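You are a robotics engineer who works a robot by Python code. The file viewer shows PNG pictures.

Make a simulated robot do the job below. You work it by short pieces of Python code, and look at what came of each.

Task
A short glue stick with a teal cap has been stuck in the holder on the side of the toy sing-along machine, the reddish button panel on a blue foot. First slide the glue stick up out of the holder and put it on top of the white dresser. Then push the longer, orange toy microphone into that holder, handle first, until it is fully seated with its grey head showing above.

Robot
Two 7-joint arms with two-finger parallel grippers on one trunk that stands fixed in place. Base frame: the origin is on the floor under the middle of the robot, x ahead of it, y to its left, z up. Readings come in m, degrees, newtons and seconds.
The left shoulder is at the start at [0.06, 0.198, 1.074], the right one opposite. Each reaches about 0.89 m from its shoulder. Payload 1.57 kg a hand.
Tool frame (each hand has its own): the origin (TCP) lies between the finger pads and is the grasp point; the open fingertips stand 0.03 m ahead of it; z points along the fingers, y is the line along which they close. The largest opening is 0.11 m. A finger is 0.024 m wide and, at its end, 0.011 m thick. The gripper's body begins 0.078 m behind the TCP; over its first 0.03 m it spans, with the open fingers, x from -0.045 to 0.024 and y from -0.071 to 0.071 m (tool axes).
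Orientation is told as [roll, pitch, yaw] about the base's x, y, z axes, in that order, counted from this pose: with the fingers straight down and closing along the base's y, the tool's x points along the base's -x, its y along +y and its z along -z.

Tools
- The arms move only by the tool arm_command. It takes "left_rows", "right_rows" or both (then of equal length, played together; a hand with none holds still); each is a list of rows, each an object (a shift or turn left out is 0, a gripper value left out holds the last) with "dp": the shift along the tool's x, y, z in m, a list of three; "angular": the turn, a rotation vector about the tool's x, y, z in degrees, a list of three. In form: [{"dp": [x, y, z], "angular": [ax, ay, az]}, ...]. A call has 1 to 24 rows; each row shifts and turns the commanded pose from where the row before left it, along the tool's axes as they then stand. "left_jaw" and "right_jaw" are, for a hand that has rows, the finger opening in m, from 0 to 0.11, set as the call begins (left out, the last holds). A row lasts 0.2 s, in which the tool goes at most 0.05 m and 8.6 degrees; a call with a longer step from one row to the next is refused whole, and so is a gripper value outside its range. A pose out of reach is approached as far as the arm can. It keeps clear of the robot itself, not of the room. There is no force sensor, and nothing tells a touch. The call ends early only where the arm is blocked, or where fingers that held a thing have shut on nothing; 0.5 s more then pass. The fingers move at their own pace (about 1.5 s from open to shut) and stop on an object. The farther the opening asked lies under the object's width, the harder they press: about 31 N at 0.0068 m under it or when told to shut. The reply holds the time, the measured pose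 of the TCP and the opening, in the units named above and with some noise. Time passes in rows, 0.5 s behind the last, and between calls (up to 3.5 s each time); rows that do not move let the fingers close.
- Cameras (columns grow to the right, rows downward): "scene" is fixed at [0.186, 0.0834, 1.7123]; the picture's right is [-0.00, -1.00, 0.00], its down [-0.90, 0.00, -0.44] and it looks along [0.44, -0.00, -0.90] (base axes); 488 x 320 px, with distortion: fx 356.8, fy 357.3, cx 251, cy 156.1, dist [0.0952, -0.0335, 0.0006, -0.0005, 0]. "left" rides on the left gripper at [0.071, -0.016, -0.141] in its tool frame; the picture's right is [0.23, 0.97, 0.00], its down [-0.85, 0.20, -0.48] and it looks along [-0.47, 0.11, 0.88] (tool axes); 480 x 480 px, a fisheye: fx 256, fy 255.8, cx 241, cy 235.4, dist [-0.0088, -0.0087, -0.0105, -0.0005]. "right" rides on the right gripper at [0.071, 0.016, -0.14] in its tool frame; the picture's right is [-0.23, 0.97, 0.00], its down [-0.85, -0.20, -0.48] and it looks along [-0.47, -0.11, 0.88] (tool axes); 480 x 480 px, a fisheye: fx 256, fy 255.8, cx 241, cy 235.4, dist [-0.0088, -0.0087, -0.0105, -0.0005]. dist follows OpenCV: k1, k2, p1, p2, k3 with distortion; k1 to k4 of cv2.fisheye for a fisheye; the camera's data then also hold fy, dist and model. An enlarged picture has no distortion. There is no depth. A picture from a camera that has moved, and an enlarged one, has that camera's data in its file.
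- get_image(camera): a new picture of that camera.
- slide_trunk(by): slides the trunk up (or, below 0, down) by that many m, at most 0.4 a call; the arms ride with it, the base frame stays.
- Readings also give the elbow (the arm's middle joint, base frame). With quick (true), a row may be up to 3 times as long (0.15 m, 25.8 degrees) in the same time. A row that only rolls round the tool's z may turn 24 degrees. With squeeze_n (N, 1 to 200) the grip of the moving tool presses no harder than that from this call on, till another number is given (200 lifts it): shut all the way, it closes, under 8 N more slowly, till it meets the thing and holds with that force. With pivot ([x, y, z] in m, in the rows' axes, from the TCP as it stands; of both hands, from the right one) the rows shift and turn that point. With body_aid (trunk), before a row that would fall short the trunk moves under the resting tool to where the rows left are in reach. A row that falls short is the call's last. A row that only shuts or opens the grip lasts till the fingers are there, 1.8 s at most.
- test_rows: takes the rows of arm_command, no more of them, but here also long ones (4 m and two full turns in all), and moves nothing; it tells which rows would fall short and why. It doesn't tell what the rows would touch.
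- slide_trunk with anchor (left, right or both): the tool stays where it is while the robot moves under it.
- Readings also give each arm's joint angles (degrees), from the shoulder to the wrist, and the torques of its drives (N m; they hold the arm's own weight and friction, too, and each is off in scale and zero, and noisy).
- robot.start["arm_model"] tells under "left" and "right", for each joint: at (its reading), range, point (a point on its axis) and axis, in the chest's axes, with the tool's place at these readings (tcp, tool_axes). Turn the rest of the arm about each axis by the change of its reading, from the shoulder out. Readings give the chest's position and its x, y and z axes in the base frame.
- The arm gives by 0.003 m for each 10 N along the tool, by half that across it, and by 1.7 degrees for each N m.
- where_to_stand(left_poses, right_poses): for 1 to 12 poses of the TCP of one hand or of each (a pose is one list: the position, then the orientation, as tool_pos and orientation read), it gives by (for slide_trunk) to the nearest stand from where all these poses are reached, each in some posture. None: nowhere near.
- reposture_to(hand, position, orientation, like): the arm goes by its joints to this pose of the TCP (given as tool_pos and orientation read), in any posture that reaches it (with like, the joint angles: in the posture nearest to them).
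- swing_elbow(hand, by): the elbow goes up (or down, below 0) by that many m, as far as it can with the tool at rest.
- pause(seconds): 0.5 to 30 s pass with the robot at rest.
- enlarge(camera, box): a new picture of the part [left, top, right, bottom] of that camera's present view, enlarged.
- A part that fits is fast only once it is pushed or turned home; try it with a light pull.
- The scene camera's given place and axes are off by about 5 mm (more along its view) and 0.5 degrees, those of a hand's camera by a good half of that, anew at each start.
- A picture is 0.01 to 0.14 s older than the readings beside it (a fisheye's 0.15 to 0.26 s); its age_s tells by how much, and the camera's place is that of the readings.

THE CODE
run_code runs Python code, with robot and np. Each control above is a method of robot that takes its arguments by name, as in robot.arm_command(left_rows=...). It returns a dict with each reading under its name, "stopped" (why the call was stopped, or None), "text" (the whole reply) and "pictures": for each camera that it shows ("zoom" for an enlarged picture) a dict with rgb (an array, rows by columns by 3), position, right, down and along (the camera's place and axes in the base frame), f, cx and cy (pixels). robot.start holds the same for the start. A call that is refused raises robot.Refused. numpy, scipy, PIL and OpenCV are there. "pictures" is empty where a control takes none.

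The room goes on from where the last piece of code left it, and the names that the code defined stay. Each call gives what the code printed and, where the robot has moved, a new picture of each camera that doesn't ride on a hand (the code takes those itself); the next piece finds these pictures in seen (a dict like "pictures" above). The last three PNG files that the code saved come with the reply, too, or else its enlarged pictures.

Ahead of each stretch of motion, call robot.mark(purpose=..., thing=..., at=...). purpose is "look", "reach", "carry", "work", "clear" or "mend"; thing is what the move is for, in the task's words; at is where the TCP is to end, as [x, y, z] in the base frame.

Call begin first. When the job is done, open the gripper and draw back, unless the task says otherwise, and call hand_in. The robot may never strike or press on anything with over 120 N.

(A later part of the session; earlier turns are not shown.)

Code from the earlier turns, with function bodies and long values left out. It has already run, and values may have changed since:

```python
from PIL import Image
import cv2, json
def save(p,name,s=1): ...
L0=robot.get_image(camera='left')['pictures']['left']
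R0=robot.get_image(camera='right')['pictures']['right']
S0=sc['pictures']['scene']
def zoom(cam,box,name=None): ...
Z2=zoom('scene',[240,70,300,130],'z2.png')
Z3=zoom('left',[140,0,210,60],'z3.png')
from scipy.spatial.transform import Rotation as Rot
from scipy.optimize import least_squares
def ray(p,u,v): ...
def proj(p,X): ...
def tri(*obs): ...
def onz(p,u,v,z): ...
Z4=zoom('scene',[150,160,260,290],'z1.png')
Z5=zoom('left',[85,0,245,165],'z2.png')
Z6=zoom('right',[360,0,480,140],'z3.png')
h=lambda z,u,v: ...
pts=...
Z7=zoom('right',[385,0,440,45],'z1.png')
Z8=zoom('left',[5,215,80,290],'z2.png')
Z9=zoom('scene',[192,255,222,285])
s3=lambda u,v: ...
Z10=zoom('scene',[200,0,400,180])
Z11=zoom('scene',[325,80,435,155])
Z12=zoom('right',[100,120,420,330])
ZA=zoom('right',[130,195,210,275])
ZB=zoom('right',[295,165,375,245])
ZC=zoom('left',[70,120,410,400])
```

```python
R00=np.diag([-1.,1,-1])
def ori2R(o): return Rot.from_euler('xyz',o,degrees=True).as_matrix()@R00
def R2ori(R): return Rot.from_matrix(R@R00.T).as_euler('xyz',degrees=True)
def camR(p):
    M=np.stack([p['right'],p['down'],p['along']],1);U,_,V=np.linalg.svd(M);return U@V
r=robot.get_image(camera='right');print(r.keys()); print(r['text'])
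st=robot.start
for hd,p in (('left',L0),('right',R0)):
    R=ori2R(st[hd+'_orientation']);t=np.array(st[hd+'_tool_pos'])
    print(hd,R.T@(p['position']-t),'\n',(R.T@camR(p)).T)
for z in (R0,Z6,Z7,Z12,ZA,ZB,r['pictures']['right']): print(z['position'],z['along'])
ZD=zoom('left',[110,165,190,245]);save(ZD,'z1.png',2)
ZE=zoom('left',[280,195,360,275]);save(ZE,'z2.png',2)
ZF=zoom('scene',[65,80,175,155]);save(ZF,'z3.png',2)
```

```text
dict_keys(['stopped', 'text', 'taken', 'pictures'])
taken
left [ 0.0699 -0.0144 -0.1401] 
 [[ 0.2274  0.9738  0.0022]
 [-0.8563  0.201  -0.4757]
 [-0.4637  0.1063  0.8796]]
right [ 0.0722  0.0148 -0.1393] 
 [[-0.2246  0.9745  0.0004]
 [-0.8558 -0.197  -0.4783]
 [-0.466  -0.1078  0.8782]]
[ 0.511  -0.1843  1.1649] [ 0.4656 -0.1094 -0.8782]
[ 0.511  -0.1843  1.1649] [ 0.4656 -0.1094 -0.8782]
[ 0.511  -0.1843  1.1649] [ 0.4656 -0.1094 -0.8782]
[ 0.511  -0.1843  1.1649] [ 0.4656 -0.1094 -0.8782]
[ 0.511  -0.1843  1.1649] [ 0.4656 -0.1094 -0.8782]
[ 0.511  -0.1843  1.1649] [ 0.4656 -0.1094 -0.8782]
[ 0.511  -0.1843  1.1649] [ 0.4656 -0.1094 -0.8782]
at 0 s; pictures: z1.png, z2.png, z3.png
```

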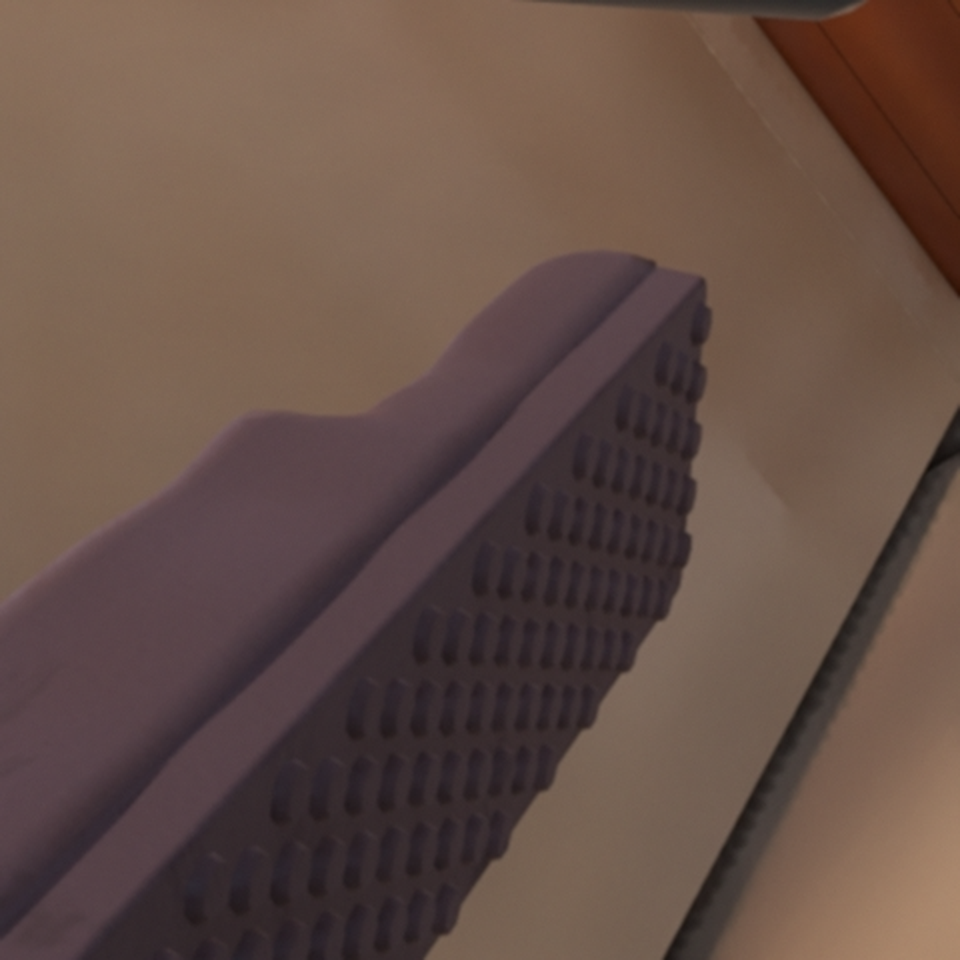

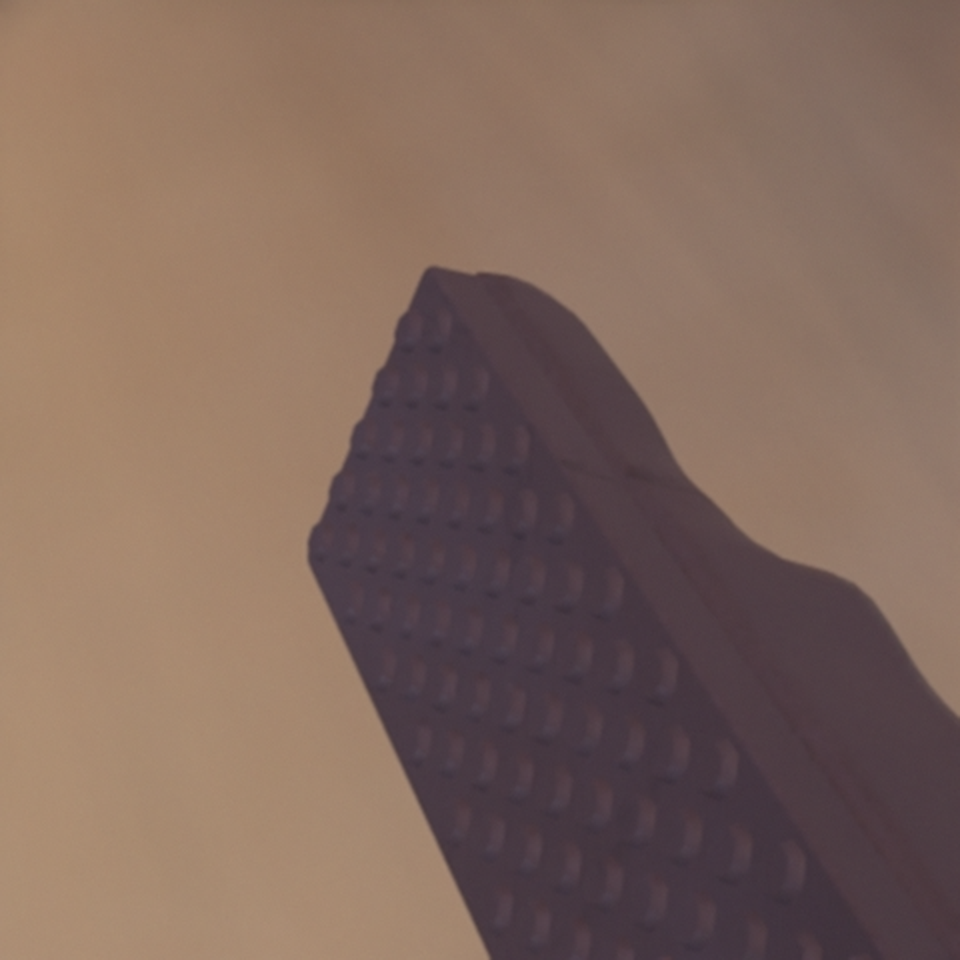

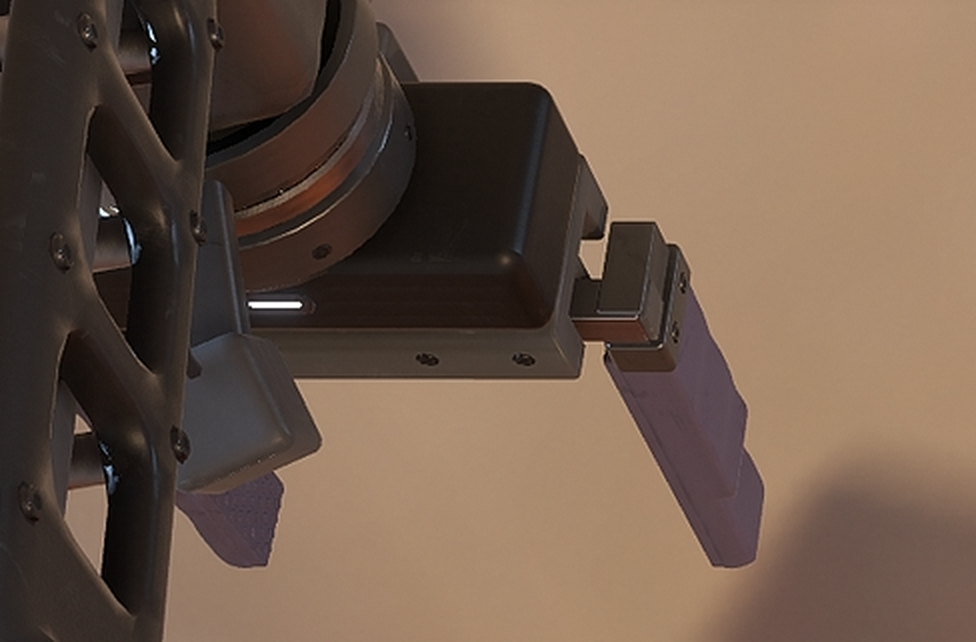

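```python
def orth(M):
    U,_,V=np.linalg.svd(M);return U@V
MOUNT={'left':(np.array([0.0705,-0.0152,-0.1405]),orth(np.array([[0.2265,0.974,0.001],[-0.855,0.199,-0.478],[-0.466,0.108,0.878]]).T)),
       'right':(np.array([0.0715,0.0154,-0.1397]),orth(np.array([[-0.2255,0.974,0.0],[-0.855,-0.198,-0.478],[-0.466,-0.108,0.878]]).T))}
OBS=[]  # (point, cam, view, pic,u,v,sigma_rad)
def add(name,cam,view,o,sig=0.001): OBS.append((name,cam,view,o[0],o[1],o[2],sig))
camof={id(Z4):'scene',id(Z5):'left',id(Z6):'right'}
for k,os_ in pts.items():
    for o in os_:
        c=camof[id(o[0])]; add(k,c,c+'0',o,(0.0005 if c=='scene' else 0.0015)*(3 if k[0]=='c' and k!='cap' else 1))
add('head','scene','scene0',(Z2,248.5,100),0.0005);add('head','left','left0',h(Z8,366,564))
add('dc','scene','scene0',h(Z10,556,608),0.0015);add('dc','left','left0',h(Z5,357,706),0.003);add('dc','right','right0',h(Z12,538,320),0.004)
add('dfc','scene','scene0',h(Z4,913,353));add('dfc','right','right0',h(Z12,454,250),0.002)
add('f2','scene','scene0',s3(788,863),0.003);add('f2','right','right0',h(Z12,504,63),0.004)
add('f1','scene','scene0',s3(555,903),0.003);add('f1','right','right0',h(R0,692,108),0.004);add('f1','left','left0',h(ZC,514,35),0.004)
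add('f3','right','right0',h(Z12,633,246),0.004);add('f3','left','left0',h(ZC,409,204),0.004)
# tool features: (feature, hand, cam, obs, sigma)
TOBS=[]
def tadd(f,hand,cam,o,sig): TOBS.append((f,hand,cam,o,sig))
for f,o in (('t+-',h(ZA,524,236)),('t--',h(ZA,640,520)),('t++',h(ZB,229,273)),('t-+',h(ZB,250,565)),('a-',h(Z12,68,709)),('b-',h(Z12,205,685)),('b+',h(Z12,573,618)),('a+',h(Z12,741,589)),('led',h(Z12,438,801))): tadd(f,'right','right',o,0.002)
for f,o in (('t+-',h(ZD,705,277)),('t--',h(ZD,683,570)),('t++',h(ZE,430,266)),('t-+',h(ZE,308,558)),('a-',h(ZC,186,476)),('b-',h(ZC,343,503)),('b+',h(ZC,683,561)),('a+',h(ZC,809,583)),('led',h(ZC,602,712))): tadd(f,'left','left',o,0.002)
for f,o in (('a+',h(Z11,383,342)),('b+',h(Z11,472,342)),('a-',h(Z11,784,342)),('led',h(Z11,594,290)),('t++',h(Z11,208,541)),('t+-',h(Z11,630,541)),('t--',h(Z11,614,467))): tadd(f,'right','scene',o,0.0007)
for f,o in (('a-',h(ZF,523,359)),('b-',h(ZF,427,359)),('t+-',h(ZF,713,566)),('t++',h(ZF,267,565)),('t-+',h(ZF,284,488))): tadd(f,'left','scene',o,0.0007)
def cdir(p,u,v):
    o,d=ray(p,u,v);return camR(p).T@d
def BA(verbose=True):
    names=sorted({o[0] for o in OBS});views=sorted({o[2] for o in OBS if o[1]!='scene'})
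    cams=['scene','left','right']
    X0=[tri(*[(o[3],o[4],o[5]) for o in OBS if o[0]==n])[0] for n in names]
    tf0=np.array([0.012,0.055,0.03, 0.024,-0.085,0.05,0.03, 0.022,0.008,-0.11])
    x0=np.concatenate([np.zeros(18+6*len(views)),tf0,np.ravel(X0)])
    pre=[(names.index(o[0]),o[1],o[2],np.array(o[3]['position']),camR(o[3]),cdir(o[3],o[4],o[5]),o[6]) for o in OBS]
    tpre=[(f,hd,c,cdir(*o),s) for f,hd,c,o,s in TOBS]
    vp={o[2]:(o[1],np.array(o[3]['position']),camR(o[3])) for o in OBS}
    nv=len(views)
    def unpack(x):
        C={c:x[6*i:6*i+6] for i,c in enumerate(cams)};V={v:x[18+6*i:24+6*i] for i,v in enumerate(views)}
        return C,V,x[18+6*nv:28+6*nv],x[28+6*nv:].reshape(-1,3)
    def res(x,det=False):
        C,V,tf,X=unpack(x);out=[];lab=[]
        CR={c:Rot.from_rotvec(C[c][3:]).as_matrix() for c in cams}
        nom={};P={}
        for v,(c,t,R) in vp.items():
            if v in V: t=t+V[v][:3];R=R@Rot.from_rotvec(V[v][3:]).as_matrix()
            nom[v]=(t,R);P[v]=(t+R@C[c][:3],R@CR[c])
        for i,c,v,_,_,d,s in pre:
            t,R=P[v];q=R.T@(X[i]-t);out.append((q/np.linalg.norm(q)-d)/s);lab.append((names[i],v))
        for f,hd,c,d,s in tpre:
            sg=lambda ch:1 if ch=='+' else -1
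            if f[0]=='t': F=np.array([sg(f[1])*tf[0],sg(f[2])*tf[1],tf[2]])
            elif f=='led': F=tf[7:10]
            else: F=np.array([tf[3],sg(f[1])*(tf[5] if f[0]=='a' else tf[6]),tf[4]])
            mt,mR=MOUNT[hd];Fc=mR.T@(F-mt)
            if c==hd: q=CR[c].T@(Fc-C[c][:3])
            else:
                t,R=nom[hd+'0'];W=t+R@Fc;t,R=P['scene0'];q=R.T@(W-t)
            out.append((q/np.linalg.norm(q)-d)/s);lab.append((f,hd,c))
        if det: return [(l,round(float(np.linalg.norm(o)),1)) for l,o in zip(lab,out)]
        out.append(C['scene']/np.array([.004,.004,.008,.007,.007,.007]))
        for c in ('left','right'): out.append(C[c]/np.array([.0025,.0025,.004,.005,.005,.005]))
        for v in views: out.append(V[v]/np.array([.0006]*3+[.0015]*3))
        out.append((tf-tf0)/np.array([.0005,.0005,.001,.003,.02,.02,.02,.02,.02,.02]))
        if 'dfc' in names: out.append([X[names.index('dfc')][2]/0.02])
        return np.concatenate(out)
    s=least_squares(res,x0,x_scale=0.001,loss='soft_l1',f_scale=2)
    C,V,tf,X=unpack(s.x)
    cov=np.linalg.inv(s.jac.T@s.jac);sd=np.sqrt(np.diag(cov))
    if verbose:
        for i,c in enumerate(cams): print(c,C[c][:3]*1000,np.degrees(C[c][3:]),'sd',sd[6*i:6*i+3]*1000)
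        print('tf',tf)
        for i,n in enumerate(names): print(n,X[i],sd[28+6*nv+3*i:31+6*nv+3*i]*1000)
        print([r for r in res(s.x,True) if r[1]>2], s.cost)
    return C,V,dict(zip(names,X))
CC,VV,PT=BA()
```

```text
scene [5.6961 0.2019 1.8757] [-0.0074  0.3817 -0.2454] sd [1.7809 2.2824 1.6943]
left [-0.9878 -2.4508  2.3488] [-0.0752 -0.0176  0.0226] sd [0.263  0.6471 1.1478]
right [-1.4942  1.5048 -7.5494] [ 0.0191 -0.1563 -0.0285] sd [0.257  0.6642 1.1651]
tf [ 0.0115  0.0557  0.0302  0.0227 -0.0866  0.0458  0.0251  0.0242  0.0065
 -0.1106]
cap [0.3296 0.1863 0.8029] [1.0389 0.7894 1.9101]
cfl [0.5531 0.0782 0.7637] [2.0296 1.6333 4.5362]
cfu [0.5714 0.2224 0.8669] [1.5719 1.4158 2.9165]
cnl [0.356  0.1026 0.7616] [1.5092 1.3298 3.2267]
cnu [0.3731 0.245  0.8704] [1.3503 1.2459 3.3355]
dc [ 0.5921 -0.1185  0.794 ] [1.568  1.3471 2.9997]
dfc [ 0.6088 -0.1186  0.0608] [ 4.1316  2.3084 15.0347]
f1 [0.3161 0.3527 0.0028] [ 4.4347  4.5721 16.7118]
f2 [0.3684 0.0121 0.0221] [ 4.5335  4.2502 24.2206]
f3 [0.6782 0.1987 0.0096] [ 5.307   4.1898 17.7001]
gl [0.4401 0.2181 0.8577] [0.8902 0.7241 1.7081]
head [0.7668 0.0172 0.9343] [1.5068 0.8249 2.0392]
play [0.4869 0.1041 0.784 ] [1.0152 0.7311 1.8725]
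rl [0.5    0.2109 0.8573] [0.897  0.7163 1.7046]
stop [0.4264 0.111  0.7846] [1.0137 0.7354 1.8804]
yl [0.47   0.2144 0.8579] [0.8879 0.7142 1.6988]
[(('t--', 'left', 'left'), 2.3)] 21.965393283785744
at 0 s; pictures: none, as the robot has not moved
```

```python
def corr(p,cam,view=None):
    q=dict(p);t=np.array(p['position']);R=camR(p)
    if view in VV: t=t+VV[view][:3];R=R@Rot.from_rotvec(VV[view][3:]).as_matrix()
    t=t+R@CC[cam][:3];R=R@Rot.from_rotvec(CC[cam][3:]).as_matrix()
    q['position']=t;q['right'],q['down'],q['along']=R.T;return q
def circ(c,r,ax=(0,0,1),n=90):
    ax=np.array(ax,float);ax/=np.linalg.norm(ax);e1=np.cross(ax,[0,1,0.01]);e1/=np.linalg.norm(e1);e2=np.cross(ax,e1)
    a=np.linspace(0,2*np.pi,n);return np.array(c)+r*(np.outer(np.cos(a),e1)+np.outer(np.sin(a),e2))
def over(p,curves,name,s=2,gain=1.0):
    im=cv2.resize(np.clip(p['rgb'].astype(float)*gain,0,255).astype(np.uint8),None,fx=s,fy=s,interpolation=cv2.INTER_CUBIC)
    cols=[(255,255,0),(0,255,255),(255,0,255),(0,255,0),(255,255,255),(80,160,255)]
    for i,c in enumerate(curves):
        for u,v in (proj(p,c)+.5)*s-.5:
            if abs(u)<5000 and abs(v)<5000: cv2.circle(im,(int(round(u)),int(round(v))),1,cols[i%6],-1)
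    Image.fromarray(im).save(name)
c9=corr(Z9,'scene');c7=corr(Z7,'right','right0');c3=corr(Z3,'left','left0');c2=corr(Z2,'scene');c8=corr(Z8,'left','left0')
def fitcirc(obs,x0):
    def f(x): return [np.linalg.norm(onz(p,u,v,x[2])[:2]-x[:2])-x[3] for p,u,v in obs]
    s=least_squares(f,x0,x_scale=0.001);return s.x,np.abs(s.fun).max()
rim=fitcirc([h(c9,*q) for q in [(258,310),(430,134),(588,290),(425,476),(300,420),(540,420),(310,185),(540,180)]]+[h(c7,*q) for q in [(375,262),(405,311),(395,182),(440,116),(485,88),(470,270)]],[.33,.186,.77,.019])
print('rim',rim)
print('plate',tri(h(c9,650,571),h(c7,157,371)))
for z in (0.68,0.69,0.70): print([onz(*h(c9,*q),z) for q in [(296,529),(650,571),(713,156),(372,72)]])
print('mic base',fitcirc([(c2,213,255),(c2,233,269.5),(c2,254,256),h(c8,797,257),h(c8,835,272),h(c8,851,300)],[.767,.017,.8,.011]))
c10=corr(Z10,'scene')
for n,q in dict(dback=(166,277),dc=(556,608),dfront=(700,463),radio1=(312,283),radio2=(380,330),radio3=(560,185),jug=(790,165)).items(): print(n,onz(*h(c10,*q),0.797))
H=rim[0]
cur=[circ(H[:3],H[3]),circ(PT['cap']-[0,0,.001],0.0123),circ([H[0],H[1],0.69],H[3])]
over(c9,cur,'z1.png');over(c7,cur,'z2.png');over(c3,cur,'z3.png')
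```

```text
rim (array([0.3303, 0.1868, 0.7791, 0.0189]), np.float64(0.0006657328715539354))
plate (array([0.3108, 0.1667, 0.7031]), array([0.0005, 0.0005]))
[array([0.3183, 0.2131, 0.68  ]), array([0.3133, 0.1684, 0.68  ]), array([0.3639, 0.1625, 0.68  ]), array([0.3745, 0.2068, 0.68  ])]
[array([0.3171, 0.2118, 0.69  ]), array([0.312 , 0.1676, 0.69  ]), array([0.3622, 0.1617, 0.69  ]), array([0.3727, 0.2056, 0.69  ])]
[array([0.3158, 0.2105, 0.7   ]), array([0.3108, 0.1667, 0.7   ]), array([0.3605, 0.1609, 0.7   ]), array([0.3708, 0.2043, 0.7   ])]
mic base (array([0.7658, 0.0177, 0.7961, 0.0117]), np.float64(0.00010769891939250466))
dback [0.908  0.1992 0.797 ]
dc [ 0.5906 -0.1171  0.797 ]
dfront [ 0.7202 -0.246   0.797 ]
radio1 [0.9019 0.0709 0.797 ]
radio2 [0.8519 0.0125 0.797 ]
radio3 [ 1.0145 -0.1567  0.797 ]
jug [ 1.0395 -0.3724  0.797 ]
at 0 s; pictures: z1.png, z2.png, z3.png
```

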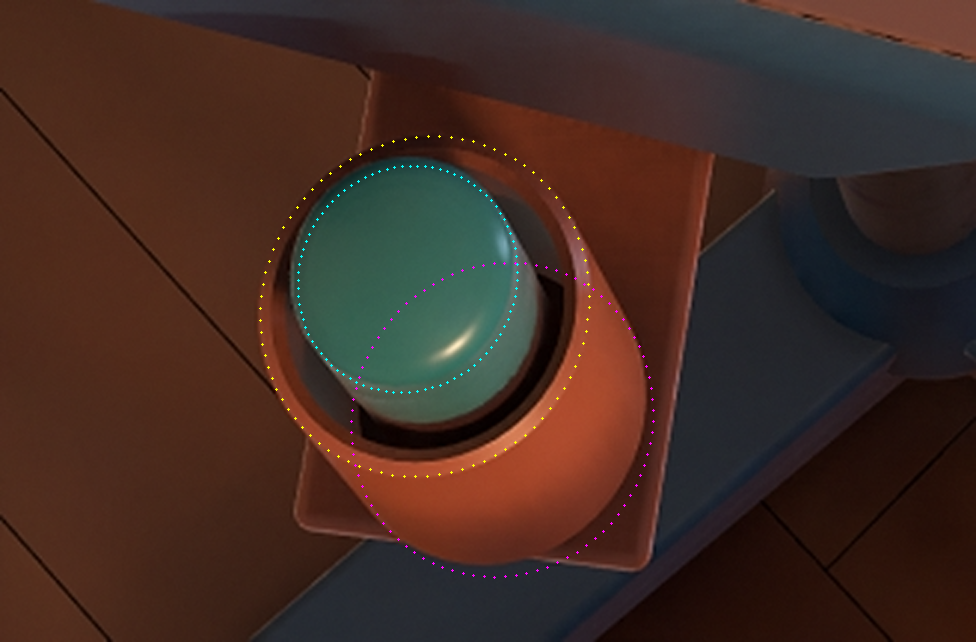

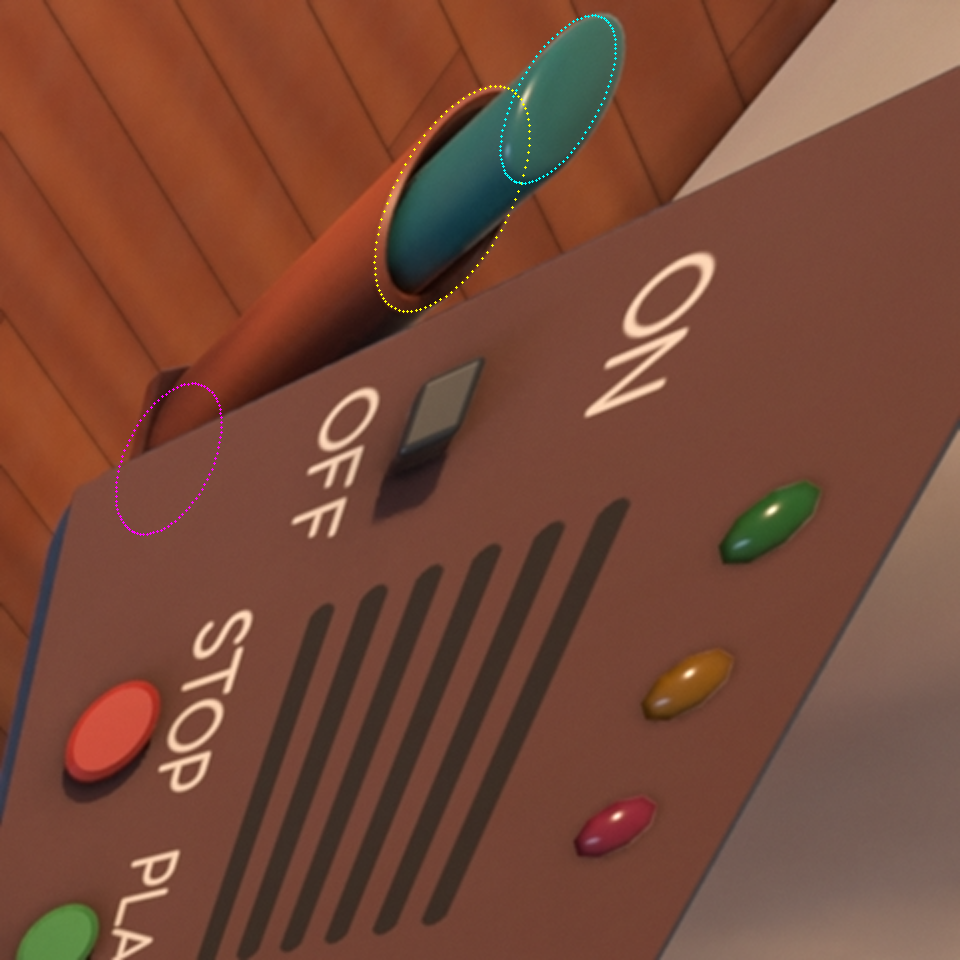

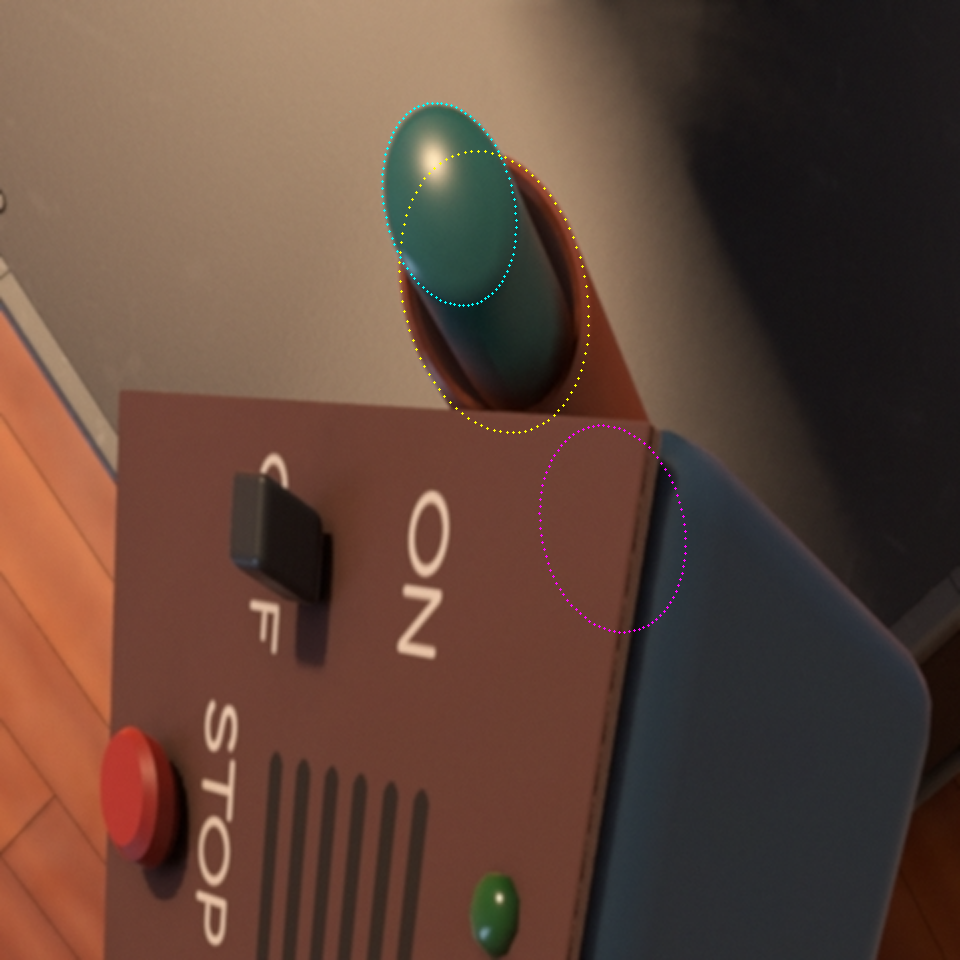

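```python
from scipy.interpolate import PchipInterpolator, CubicSpline
def P(x,y,z,th,ps,roll=0): return np.array([x,y,z,roll,-th,ps],float)
def rows_from(seq,start):
    rows=[];t=start[:3];R=ori2R(start[3:])
    for q in seq:
        Rn=ori2R(q[3:]);rows.append({'dp':(R.T@(q[:3]-t)).tolist(),'angular':Rot.from_matrix(R.T@Rn).as_rotvec(degrees=True).tolist()});t=q[:3];R=Rn
    return rows
def path(wps,v=0.035,w=6.5,n=None):
    W=np.array(wps);wt=np.array([1/v]*3+[1/w]*3)
    def cost(D): return np.maximum(np.linalg.norm(D[:,:3],axis=1)/v,np.linalg.norm(D[:,3:],axis=1)/w)
    s=np.r_[0,np.cumsum(cost(np.diff(W,axis=0)))]
    F=PchipInterpolator(s,W)(np.linspace(0,s[-1],600));s=np.r_[0,np.cumsum(cost(np.diff(F,axis=0)))]
    if n is None: n=int(np.ceil(s[-1]+2))
    k=np.arange(n)+.5;vel=np.minimum(1,np.minimum(k,n-k)/2.0);u=np.cumsum(vel)/vel.sum()*s[-1]
    return [np.array([np.interp(a,s,F[:,j]) for j in range(6)]) for a in u]
CMD=np.r_[st['right_tool_pos'],st['right_orientation']].astype(float)
def grasp_pose(point,tool_xyz,th,ps):
    q=P(0,0,0,th,ps);q[:3]=np.array(point)-ori2R(q[3:])@np.array(tool_xyz);return q
up=lambda q,d:q+np.array([0,0,d,0,0,0])
AM=st['arm_model']['right']
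def fk(q,chest=np.array(st['chest position']),CA=np.array(st['chest axes']).T):
    R=np.eye(3);t=np.zeros(3);ps=[]
    for a,p,ax,qq in zip(AM['at'],AM['point'],AM['axis'],q):
        p=np.array(p);ps.append(chest+CA@(R@p+t));Rj=Rot.from_rotvec(np.array(ax)*np.radians(qq-a)).as_matrix();t=R@(p-Rj@p)+t;R=R@Rj
    return chest+CA@(R@AM['tcp']+t),CA@R@np.array(AM['tool_axes']).T,ps
def ik(pose,q0):
    lo,hi=np.array(AM['range']).T
    def f(q):
        t,R,_=fk(q);return np.r_[(t-pose[:3])*1000,Rot.from_matrix(orth(R).T@ori2R(pose[3:])).as_rotvec(degrees=True)*3,(q-q0)*0.02]
    s=least_squares(f,np.clip(q0,lo+.1,hi-.1),bounds=(lo,hi));return s.x,np.linalg.norm(s.fun[:6])
G=grasp_pose([.3302,.1867,.7855],[.005,0,.03],25,25)
PL=grasp_pose([.73,-.15,.7855+.093],[.005,0,.03],25,10)
M=grasp_pose([.766,.0174,.934-.037],[0,0,.016],60,17)
I=grasp_pose([.3302,.1867,.841-.037],[0,0,.016],60,50)
seq=[CMD,up(G,.06),G,up(G,.13),up(PL,.04),PL,up(PL,.08),M-np.array([.06,.02,-.04,0,0,0]),M,up(M,.05),up(I,.13),I]
q=np.array(st['right_joint angles'],float)
for a,b in zip(seq[:-1],seq[1:]):
    for x in path([a,b]): q,e=ik(x,q)
    print(b,q.round(0),round(e,1),'elbow',fk(q)[2][3].round(2),'wrist',fk(q)[2][5].round(2))
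print(robot.test_rows(right_rows=rows_from(seq[1:],CMD))['text'])
```

```text
[  0.3228   0.1833   0.8748   0.     -25.      25.    ] [-64.  40.  -2. 121. -58.  27.  88.] 0.0 elbow [ 0.16 -0.08  1.34] wrist [0.23 0.14 1.1 ]
[  0.3228   0.1833   0.8148   0.     -25.      25.    ] [-71.  50. -11. 121. -67.  17. 101.] 0.0 elbow [ 0.15 -0.03  1.32] wrist [0.23 0.14 1.04]
[  0.3228   0.1833   0.9448   0.     -25.      25.    ] [-60.  32.   4. 119. -47.  37.  75.] 0.0 elbow [ 0.15 -0.12  1.36] wrist [0.23 0.14 1.17]
[  0.722   -0.1514   0.9478   0.     -25.      10.    ] [ -3.  46.   5.  70. -29.  44.   9.] 0.0 elbow [ 0.31 -0.25  1.26] wrist [ 0.62 -0.17  1.17]
[  0.722   -0.1514   0.9078   0.     -25.      10.    ] [ -2.  48.   4.  72. -30.  39.  10.] 0.0 elbow [ 0.31 -0.25  1.24] wrist [ 0.62 -0.17  1.13]
[  0.722   -0.1514   0.9878   0.     -25.      10.    ] [ -4.  44.   6.  67. -28.  50.   8.] 0.0 elbow [ 0.3  -0.25  1.27] wrist [ 0.62 -0.17  1.21]
[  0.6927  -0.0067   0.945    0.     -60.      17.    ] [-50.  51. -43. 105. -18. -22.  28.] 0.0 elbow [ 0.25 -0.09  1.3 ] wrist [ 0.49 -0.07  1.07]
[  0.7527   0.0133   0.905    0.     -60.      17.    ] [-41.  63. -38.  87. -19. -18.  31.] 0.0 elbow [ 0.29 -0.08  1.24] wrist [ 0.55 -0.05  1.03]
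[  0.7527   0.0133   0.955    0.     -60.      17.    ] [-41.  56. -36.  88. -23. -13.  31.] 0.0 elbow [ 0.28 -0.1   1.27] wrist [ 0.55 -0.05  1.08]
[  0.3213   0.1761   0.942    0.     -60.      50.    ] [-100.   38.  -40.  147.    2.  -37.   16.] 4.5 elbow [ 0.05 -0.08  1.36] wrist [0.19 0.02 1.07]
[  0.3213   0.1761   0.812    0.     -60.      50.    ] [-91.  70. -28. 141.   8. -61.  25.] 0.0 elbow [0.07 0.06 1.25] wrist [0.19 0.01 0.93]
right hand would fall short: row 10, 11 (row 10: joint 4 at its end (1 is at the shoulder); short by 0.034 m and 3.0 degrees; the last pose is in reach with the trunk moved by -0.2 m; with body_aid the robot looks for a place from which the rows are in reach)
at 0 s; pictures: scene
```

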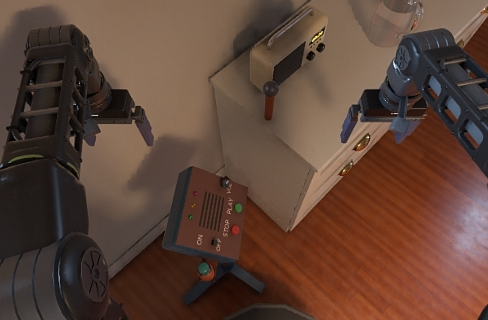

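```python
for th in (50,55,60):
  for ps in (25,35,45,70,80):
    M=grasp_pose([.766,.0174,.934-.038],[0,0,.016],th,17)
    I=grasp_pose([.3302,.1867,.841-.038],[0,0,.016],th,ps)
    seq=[CMD,up(G,.06),G,up(G,.13),up(PL,.04),PL,up(PL,.08),M-np.array([.06,.02,-.04,0,0,0]),M,up(M,.04),up(I,.10),up(I,-.005)]
    print(th,ps,robot.test_rows(right_rows=rows_from(seq[1:],CMD))['text'][:260])
```

```text
50 25 right hand would fall short: row 11 (row 11: the arm would meet the robot's body; short by 0.08 m and 0.0 degrees; the last pose is in reach with the trunk moved by -0.1 m; with body_aid the robot looks for a place from which the rows are in reach)
50 35 right hand would fall short: row 11 (row 11: the arm would meet the robot's body; short by 0.08 m and 0.0 degrees; the last pose is in reach with the trunk moved by -0.1 m; with body_aid the robot looks for a place from which the rows are in reach)
50 45 right hand would fall short: row 11 (row 11: the arm would meet the robot's body; short by 0.076 m and 0.0 degrees; the last pose is in reach with the trunk moved by -0.1 m; with body_aid the robot looks for a place from which the rows are in reach)
50 70 every row is in reach
50 80 every row is in reach
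55 25 right hand would fall short: row 10, 11 (row 10: the arm would meet the robot's body; short by 0.012 m and 0.0 degrees; the last pose is in reach with the trunk moved by -0.1 m; with body_aid the robot looks for a place from which the rows are in reach)
55 35 right hand would fall short: row 11 (row 11: the arm would meet the robot's body; short by 0.095 m and 0.0 degrees; the last pose is in reach with the trunk moved by -0.1 m; with body_aid the robot looks for a place from which the rows are in reach)
55 45 right hand would fall short: row 11 (row 11: the arm would meet the robot's body; short by 0.092 m and 0.0 degrees; the last pose is in reach with the trunk moved by -0.1 m; with body_aid the robot looks for a place from which the rows are in reach)
55 70 every row is in reach
55 80 every row is in reach
60 25 right hand would fall short: row 10, 11 (row 10: the arm would meet the robot's body; short by 0.044 m and 1.0 degrees; the last pose is in reach with the trunk moved by -0.15 m; with body_aid the robot looks for a place from which the rows are in reach)
60 35 right hand would fall short: row 10, 11 (row 10: the arm would meet the robot's body; short by 0.032 m and 1.0 degrees; the last pose is in reach with the trunk moved by -0.15 m; with body_aid the robot looks for a place from which the rows are in reach)
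60 45 right hand would fall short: row 10, 11 (row 10: joint 4 at its end (1 is at the shoulder); short by 0.011 m and 1.0 degrees; the last pose is in reach with the trunk moved by -0.2 m; with body_aid the robot looks for a place from which the rows are in reach)
60 70 every row is in reach
60 80 every row is in reach
at 0 s; pictures: scene
```

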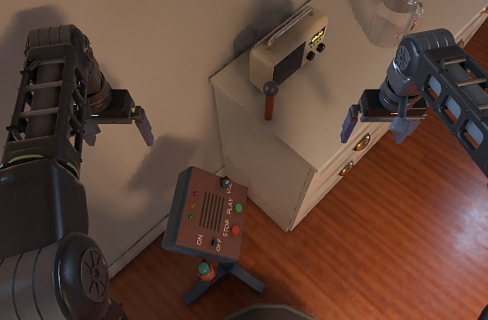

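```python
def toolcam(p,hd='right'):
    q=dict(p);mt,mR=MOUNT[hd];q['position']=mt+mR@CC[hd][:3];R=mR@Rot.from_rotvec(CC[hd][3:]).as_matrix();q['right'],q['down'],q['along']=R.T;return q
for z,ls in ((ZB,[(229,273),(275,258),(330,247),(390,265),(480,360),(560,400),(640,393),(720,462),(850,555),(959,655)]),(ZA,[(524,236),(440,248),(380,290),(300,415),(230,497),(130,537),(70,630),(0,710)])):
    for q in ls:
        o,d=ray(*h(toolcam(z),*q));print((o+d*(0.011-o[0])/d[0])[1:]*1000,end=' ')
    print()
e1=np.array([0.993,-0.119,0]);e2=PT['cnu']-PT['cnl'];Lp=np.linalg.norm(e2);e2/=Lp;e3=np.cross(e1,e2)
def panel_d(X):
    Y=(X-PT['cnl'])@np.stack([e1,e2,e3],1)
    return np.linalg.norm(np.maximum(0,np.maximum(np.array([0,0,-.08])-Y,Y-np.array([.2,Lp,0]))),axis=1)
def handpts(op):
    zs=np.linspace(.03,-.078,55);tk=np.interp(-zs,[-.03,-.005,.003,.04,.078],[.011,.011,.016,.018,.02])
    F=[[x,s*(op/2+t),z] for z,t in zip(zs,tk) for x in np.linspace(-.012,.012,7) for s in (-1,1)]
    B=[[x,y,z] for x in np.linspace(-.045,.024,8) for y in np.linspace(-.06,.06,13) for z in np.linspace(-.078,-.15,8)]
    B+=[[x,y,z] for x in (.05,.075,.1) for y in (-.01,.016,.042) for z in (-.125,-.15,-.175)]
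    return np.array(F),np.array(B)
def clear(q,op): return [round(panel_d(X@ori2R(q[3:]).T+q[:3]).min()*1000,1) for X in handpts(op)]
print('G',clear(G,.045),clear(G,.025))
for th in (50,55,60):
  for ps in (55,60,65,70):
    M=grasp_pose([.766,.0174,.934-.038],[0,0,.018],th,17)
    I=grasp_pose([.3302,.1867,.841-.038],[0,0,.018],th,ps)
    seq=[CMD,up(G,.06),G,up(G,.13),up(PL,.04),PL,up(PL,.08),M-np.array([.06,.02,-.04,0,0,0]),M,up(M,.04),up(I,.10),up(I,-.005)]
    print(th,ps,clear(I,.026),clear(I,.034),robot.test_rows(right_rows=rows_from(seq[1:],CMD))['text'][:130])
```

```text
[56.4039 31.8275] [60.0012 32.859 ] [63.8887 32.6217] [66.1482 26.2263] [65.2366  5.7465] [66.9078 -2.9921] [71.0113 -4.4229] [ 70.7401 -15.8796] [ 71.2926 -29.5452] [ 70.692  -41.2723] 
[-56.3364  31.6379] [-62.9905  32.971 ] [-65.703   27.1675] [-65.0538   7.9485] [-66.0027  -2.3716] [-71.3474  -5.0857] [-70.6257 -15.8281] [-71.3172 -23.6876] 
G [np.float64(4.9), np.float64(71.9)] [np.float64(10.1), np.float64(71.9)]
50 55 [np.float64(6.5), np.float64(87.0)] [np.float64(2.9), np.float64(87.0)] every row is in reach
50 60 [np.float64(6.9), np.float64(83.9)] [np.float64(3.2), np.float64(83.9)] every row is in reach
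50 65 [np.float64(7.5), np.float64(80.9)] [np.float64(3.7), np.float64(80.9)] every row is in reach
50 70 [np.float64(8.4), np.float64(78.4)] [np.float64(4.5), np.float64(78.4)] every row is in reach
55 55 [np.float64(6.6), np.float64(83.2)] [np.float64(3.0), np.float64(83.2)] every row is in reach
55 60 [np.float64(7.0), np.float64(79.9)] [np.float64(3.3), np.float64(79.9)] every row is in reach
55 65 [np.float64(7.6), np.float64(76.9)] [np.float64(3.8), np.float64(76.9)] every row is in reach
55 70 [np.float64(8.4), np.float64(74.2)] [np.float64(4.5), np.float64(74.2)] every row is in reach
60 55 [np.float64(6.7), np.float64(78.8)] [np.float64(3.2), np.float64(78.8)] right hand would fall short: row 10, 11 (row 10: joint 4 at its end (1 is at the shoulder); short by 0.034 m and 3.0 degrees; the 
60 60 [np.float64(7.1), np.float64(75.3)] [np.float64(3.4), np.float64(75.3)] right hand would fall short: row 10 (row 10: joint 4 at its end (1 is at the shoulder); short by 0.03 m and 3.0 degrees; the last 
60 65 [np.float64(7.7), np.float64(72.3)] [np.float64(3.9), np.float64(72.3)] right hand would fall short: row 10 (row 10: joint 4 at its end (1 is at the shoulder); short by 0.012 m and 1.0 degrees; another 
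60 70 [np.float64(8.5), np.float64(69.4)] [np.float64(4.6), np.float64(69.4)] every row is in reach
at 0 s; pictures: scene
```

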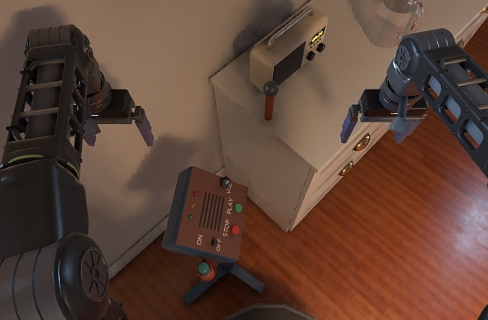

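```python
LAST=st
def show(r):
    print('stopped',r['stopped'],'t',r['t'],'pos',r['right_tool_pos'],'ori',r['right_orientation'],'open',r['right_opening'],'\n q',r['right_joint angles'],'tq',r['right_joint torques'],'elbow',r['right_elbow'],'chest',r['chest position'],'\n cmd',CMD)
def run(seq,**kw):
    global CMD,LAST
    r=robot.arm_command(right_rows=rows_from(seq,CMD),**kw);CMD=seq[-1].copy();LAST=r;show(r)
    if r['stopped']: print(r['text'])
    return r
def test(seq): 
    t=robot.test_rows(right_rows=rows_from(seq,CMD))['text'];print(len(seq),t);return t.startswith('every')
def zat(cam,X,half,name=None,gain=1):
    p=robot.get_image(camera=cam)['pictures'][cam];u,v=proj(corr(p,cam),X)[0];Hh,Ww=p['rgb'].shape[:2]
    b=[int(max(0,u-half)),int(max(0,v-half)),int(min(Ww,u+half)),int(min(Hh,v+half))]
    z=zoom(cam,b)
    if name: over(z,[],name,gain=gain)
    return z
G=grasp_pose([.3302,.1867,.785],[.004,0,.031],20,20)
print(G,clear(G,.04))
seq=path([CMD,P(.35,.11,.925,17,17),up(G,.045)])
print(min(min(clear(q,.11 if i<6 else .042)) for i,q in enumerate(seq)))
if test(seq):
    robot.mark(purpose='reach',thing='glue stick',at=G[:3].tolist())
    r=run(seq,right_jaw=0.04)
    R1=robot.get_image(camera='right')['pictures']['right'];save(R1,'z1.png',2)
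    Y1=zat('right',[.33,.187,.785],50)
    cur=[circ(H[:3],H[3]),circ(PT['cap']-[0,0,.001],0.0123),circ([H[0],H[1],0.703],H[3])]
    over(corr(Y1,'right'),cur,'z2.png')
```

```text
[  0.3238   0.1844   0.8155   0.     -20.      20.    ] [np.float64(8.5), np.float64(61.6)]
25.5
17 every row is in reach
stopped None t 4.5 pos [0.32, 0.1847, 0.8615] ori [0.0, -20.2, 20.1] open 0.0399 
 q [-58.6, 43.3, 3.7, 117.5, -52.7, 32.4, 86.2] tq [-1.11, -15.66, -0.1, -5.78, -0.14, -0.02, -0.17] elbow [0.1829, -0.0753, 1.3317] chest [0.0025, 0.001, 1.0743] 
 cmd [  0.3238   0.1844   0.8605   0.     -20.      20.    ]
at 5 s; pictures: scene, z1.png, z2.png
```

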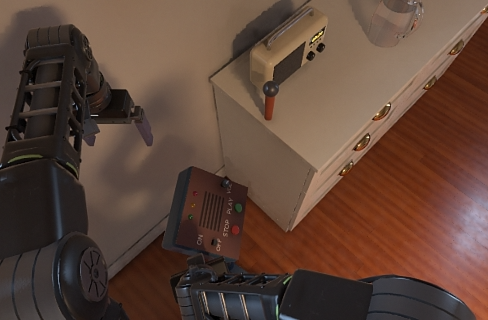

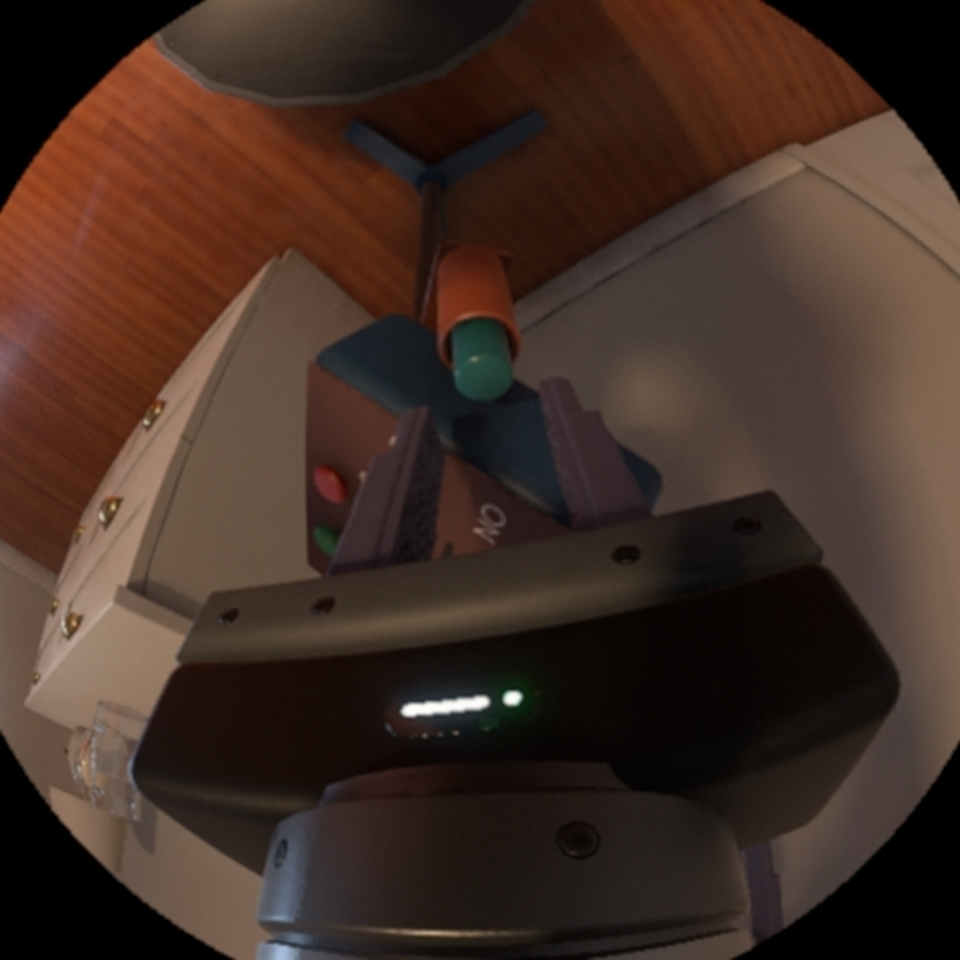

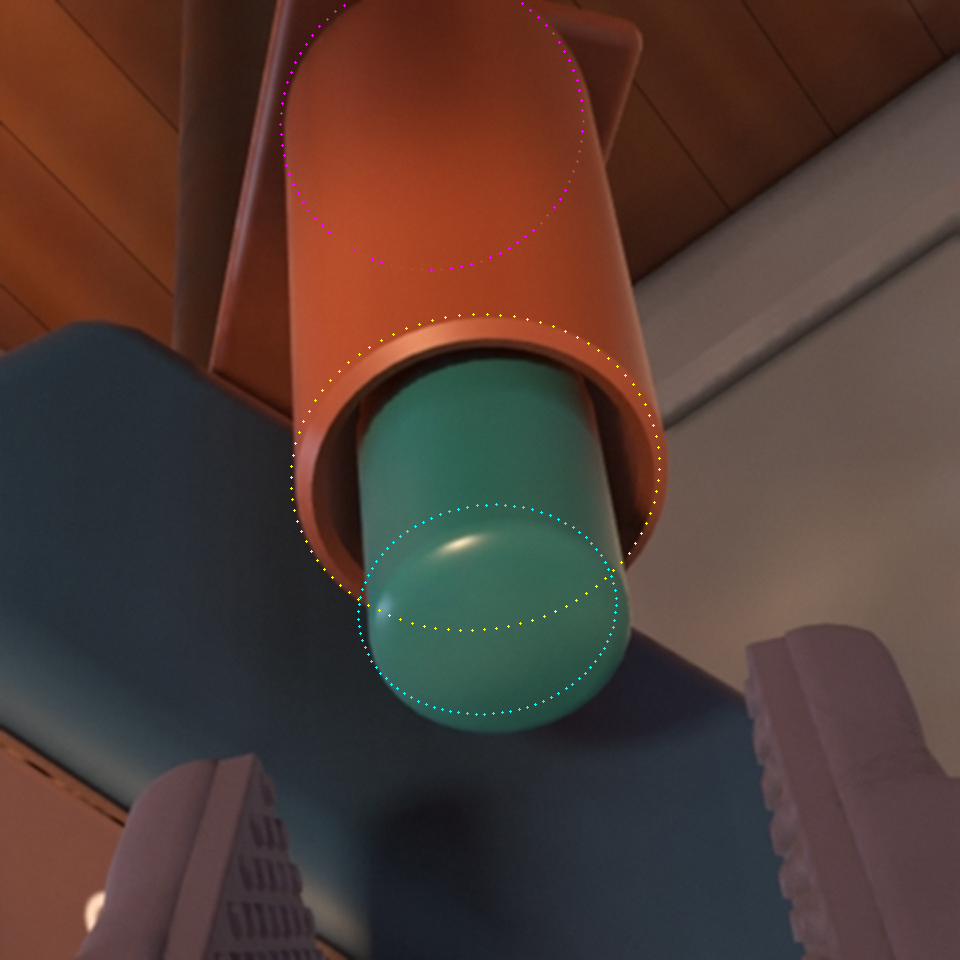

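```python
def tcp_from(p,hd='right'):
    mt,mR=MOUNT[hd];R=camR(p)@mR.T;return np.r_[p['position']-R@mt,R2ori(R)]
print(tcp_from(R0),tcp_from(R1),tcp_from(Y1))
print(fk(st['right_joint angles'])[0],fk(LAST['right_joint angles'])[0])
Y2=zoom('right',[130,110,300,290]);over(Y2,[],'z1.png',gain=1.6)
Y3=zoom('right',[10,180,110,330]);over(Y3,[],'z2.png',gain=1.3)
Y4=zoom('scene',[290,100,400,200]);over(Y4,[],'z3.png')
```

```text
[ 0.5824 -0.1999  1.0252 -0.0206  0.0069 -0.1401] [  0.3178   0.1834   0.8624   0.0184 -20.095   19.9301] [  0.3178   0.1834   0.8624   0.0184 -20.095   19.9301]
[ 0.5799 -0.1988  1.0266] [0.3188 0.1832 0.8627]
at 5 s; pictures: z1.png, z2.png, z3.png
```

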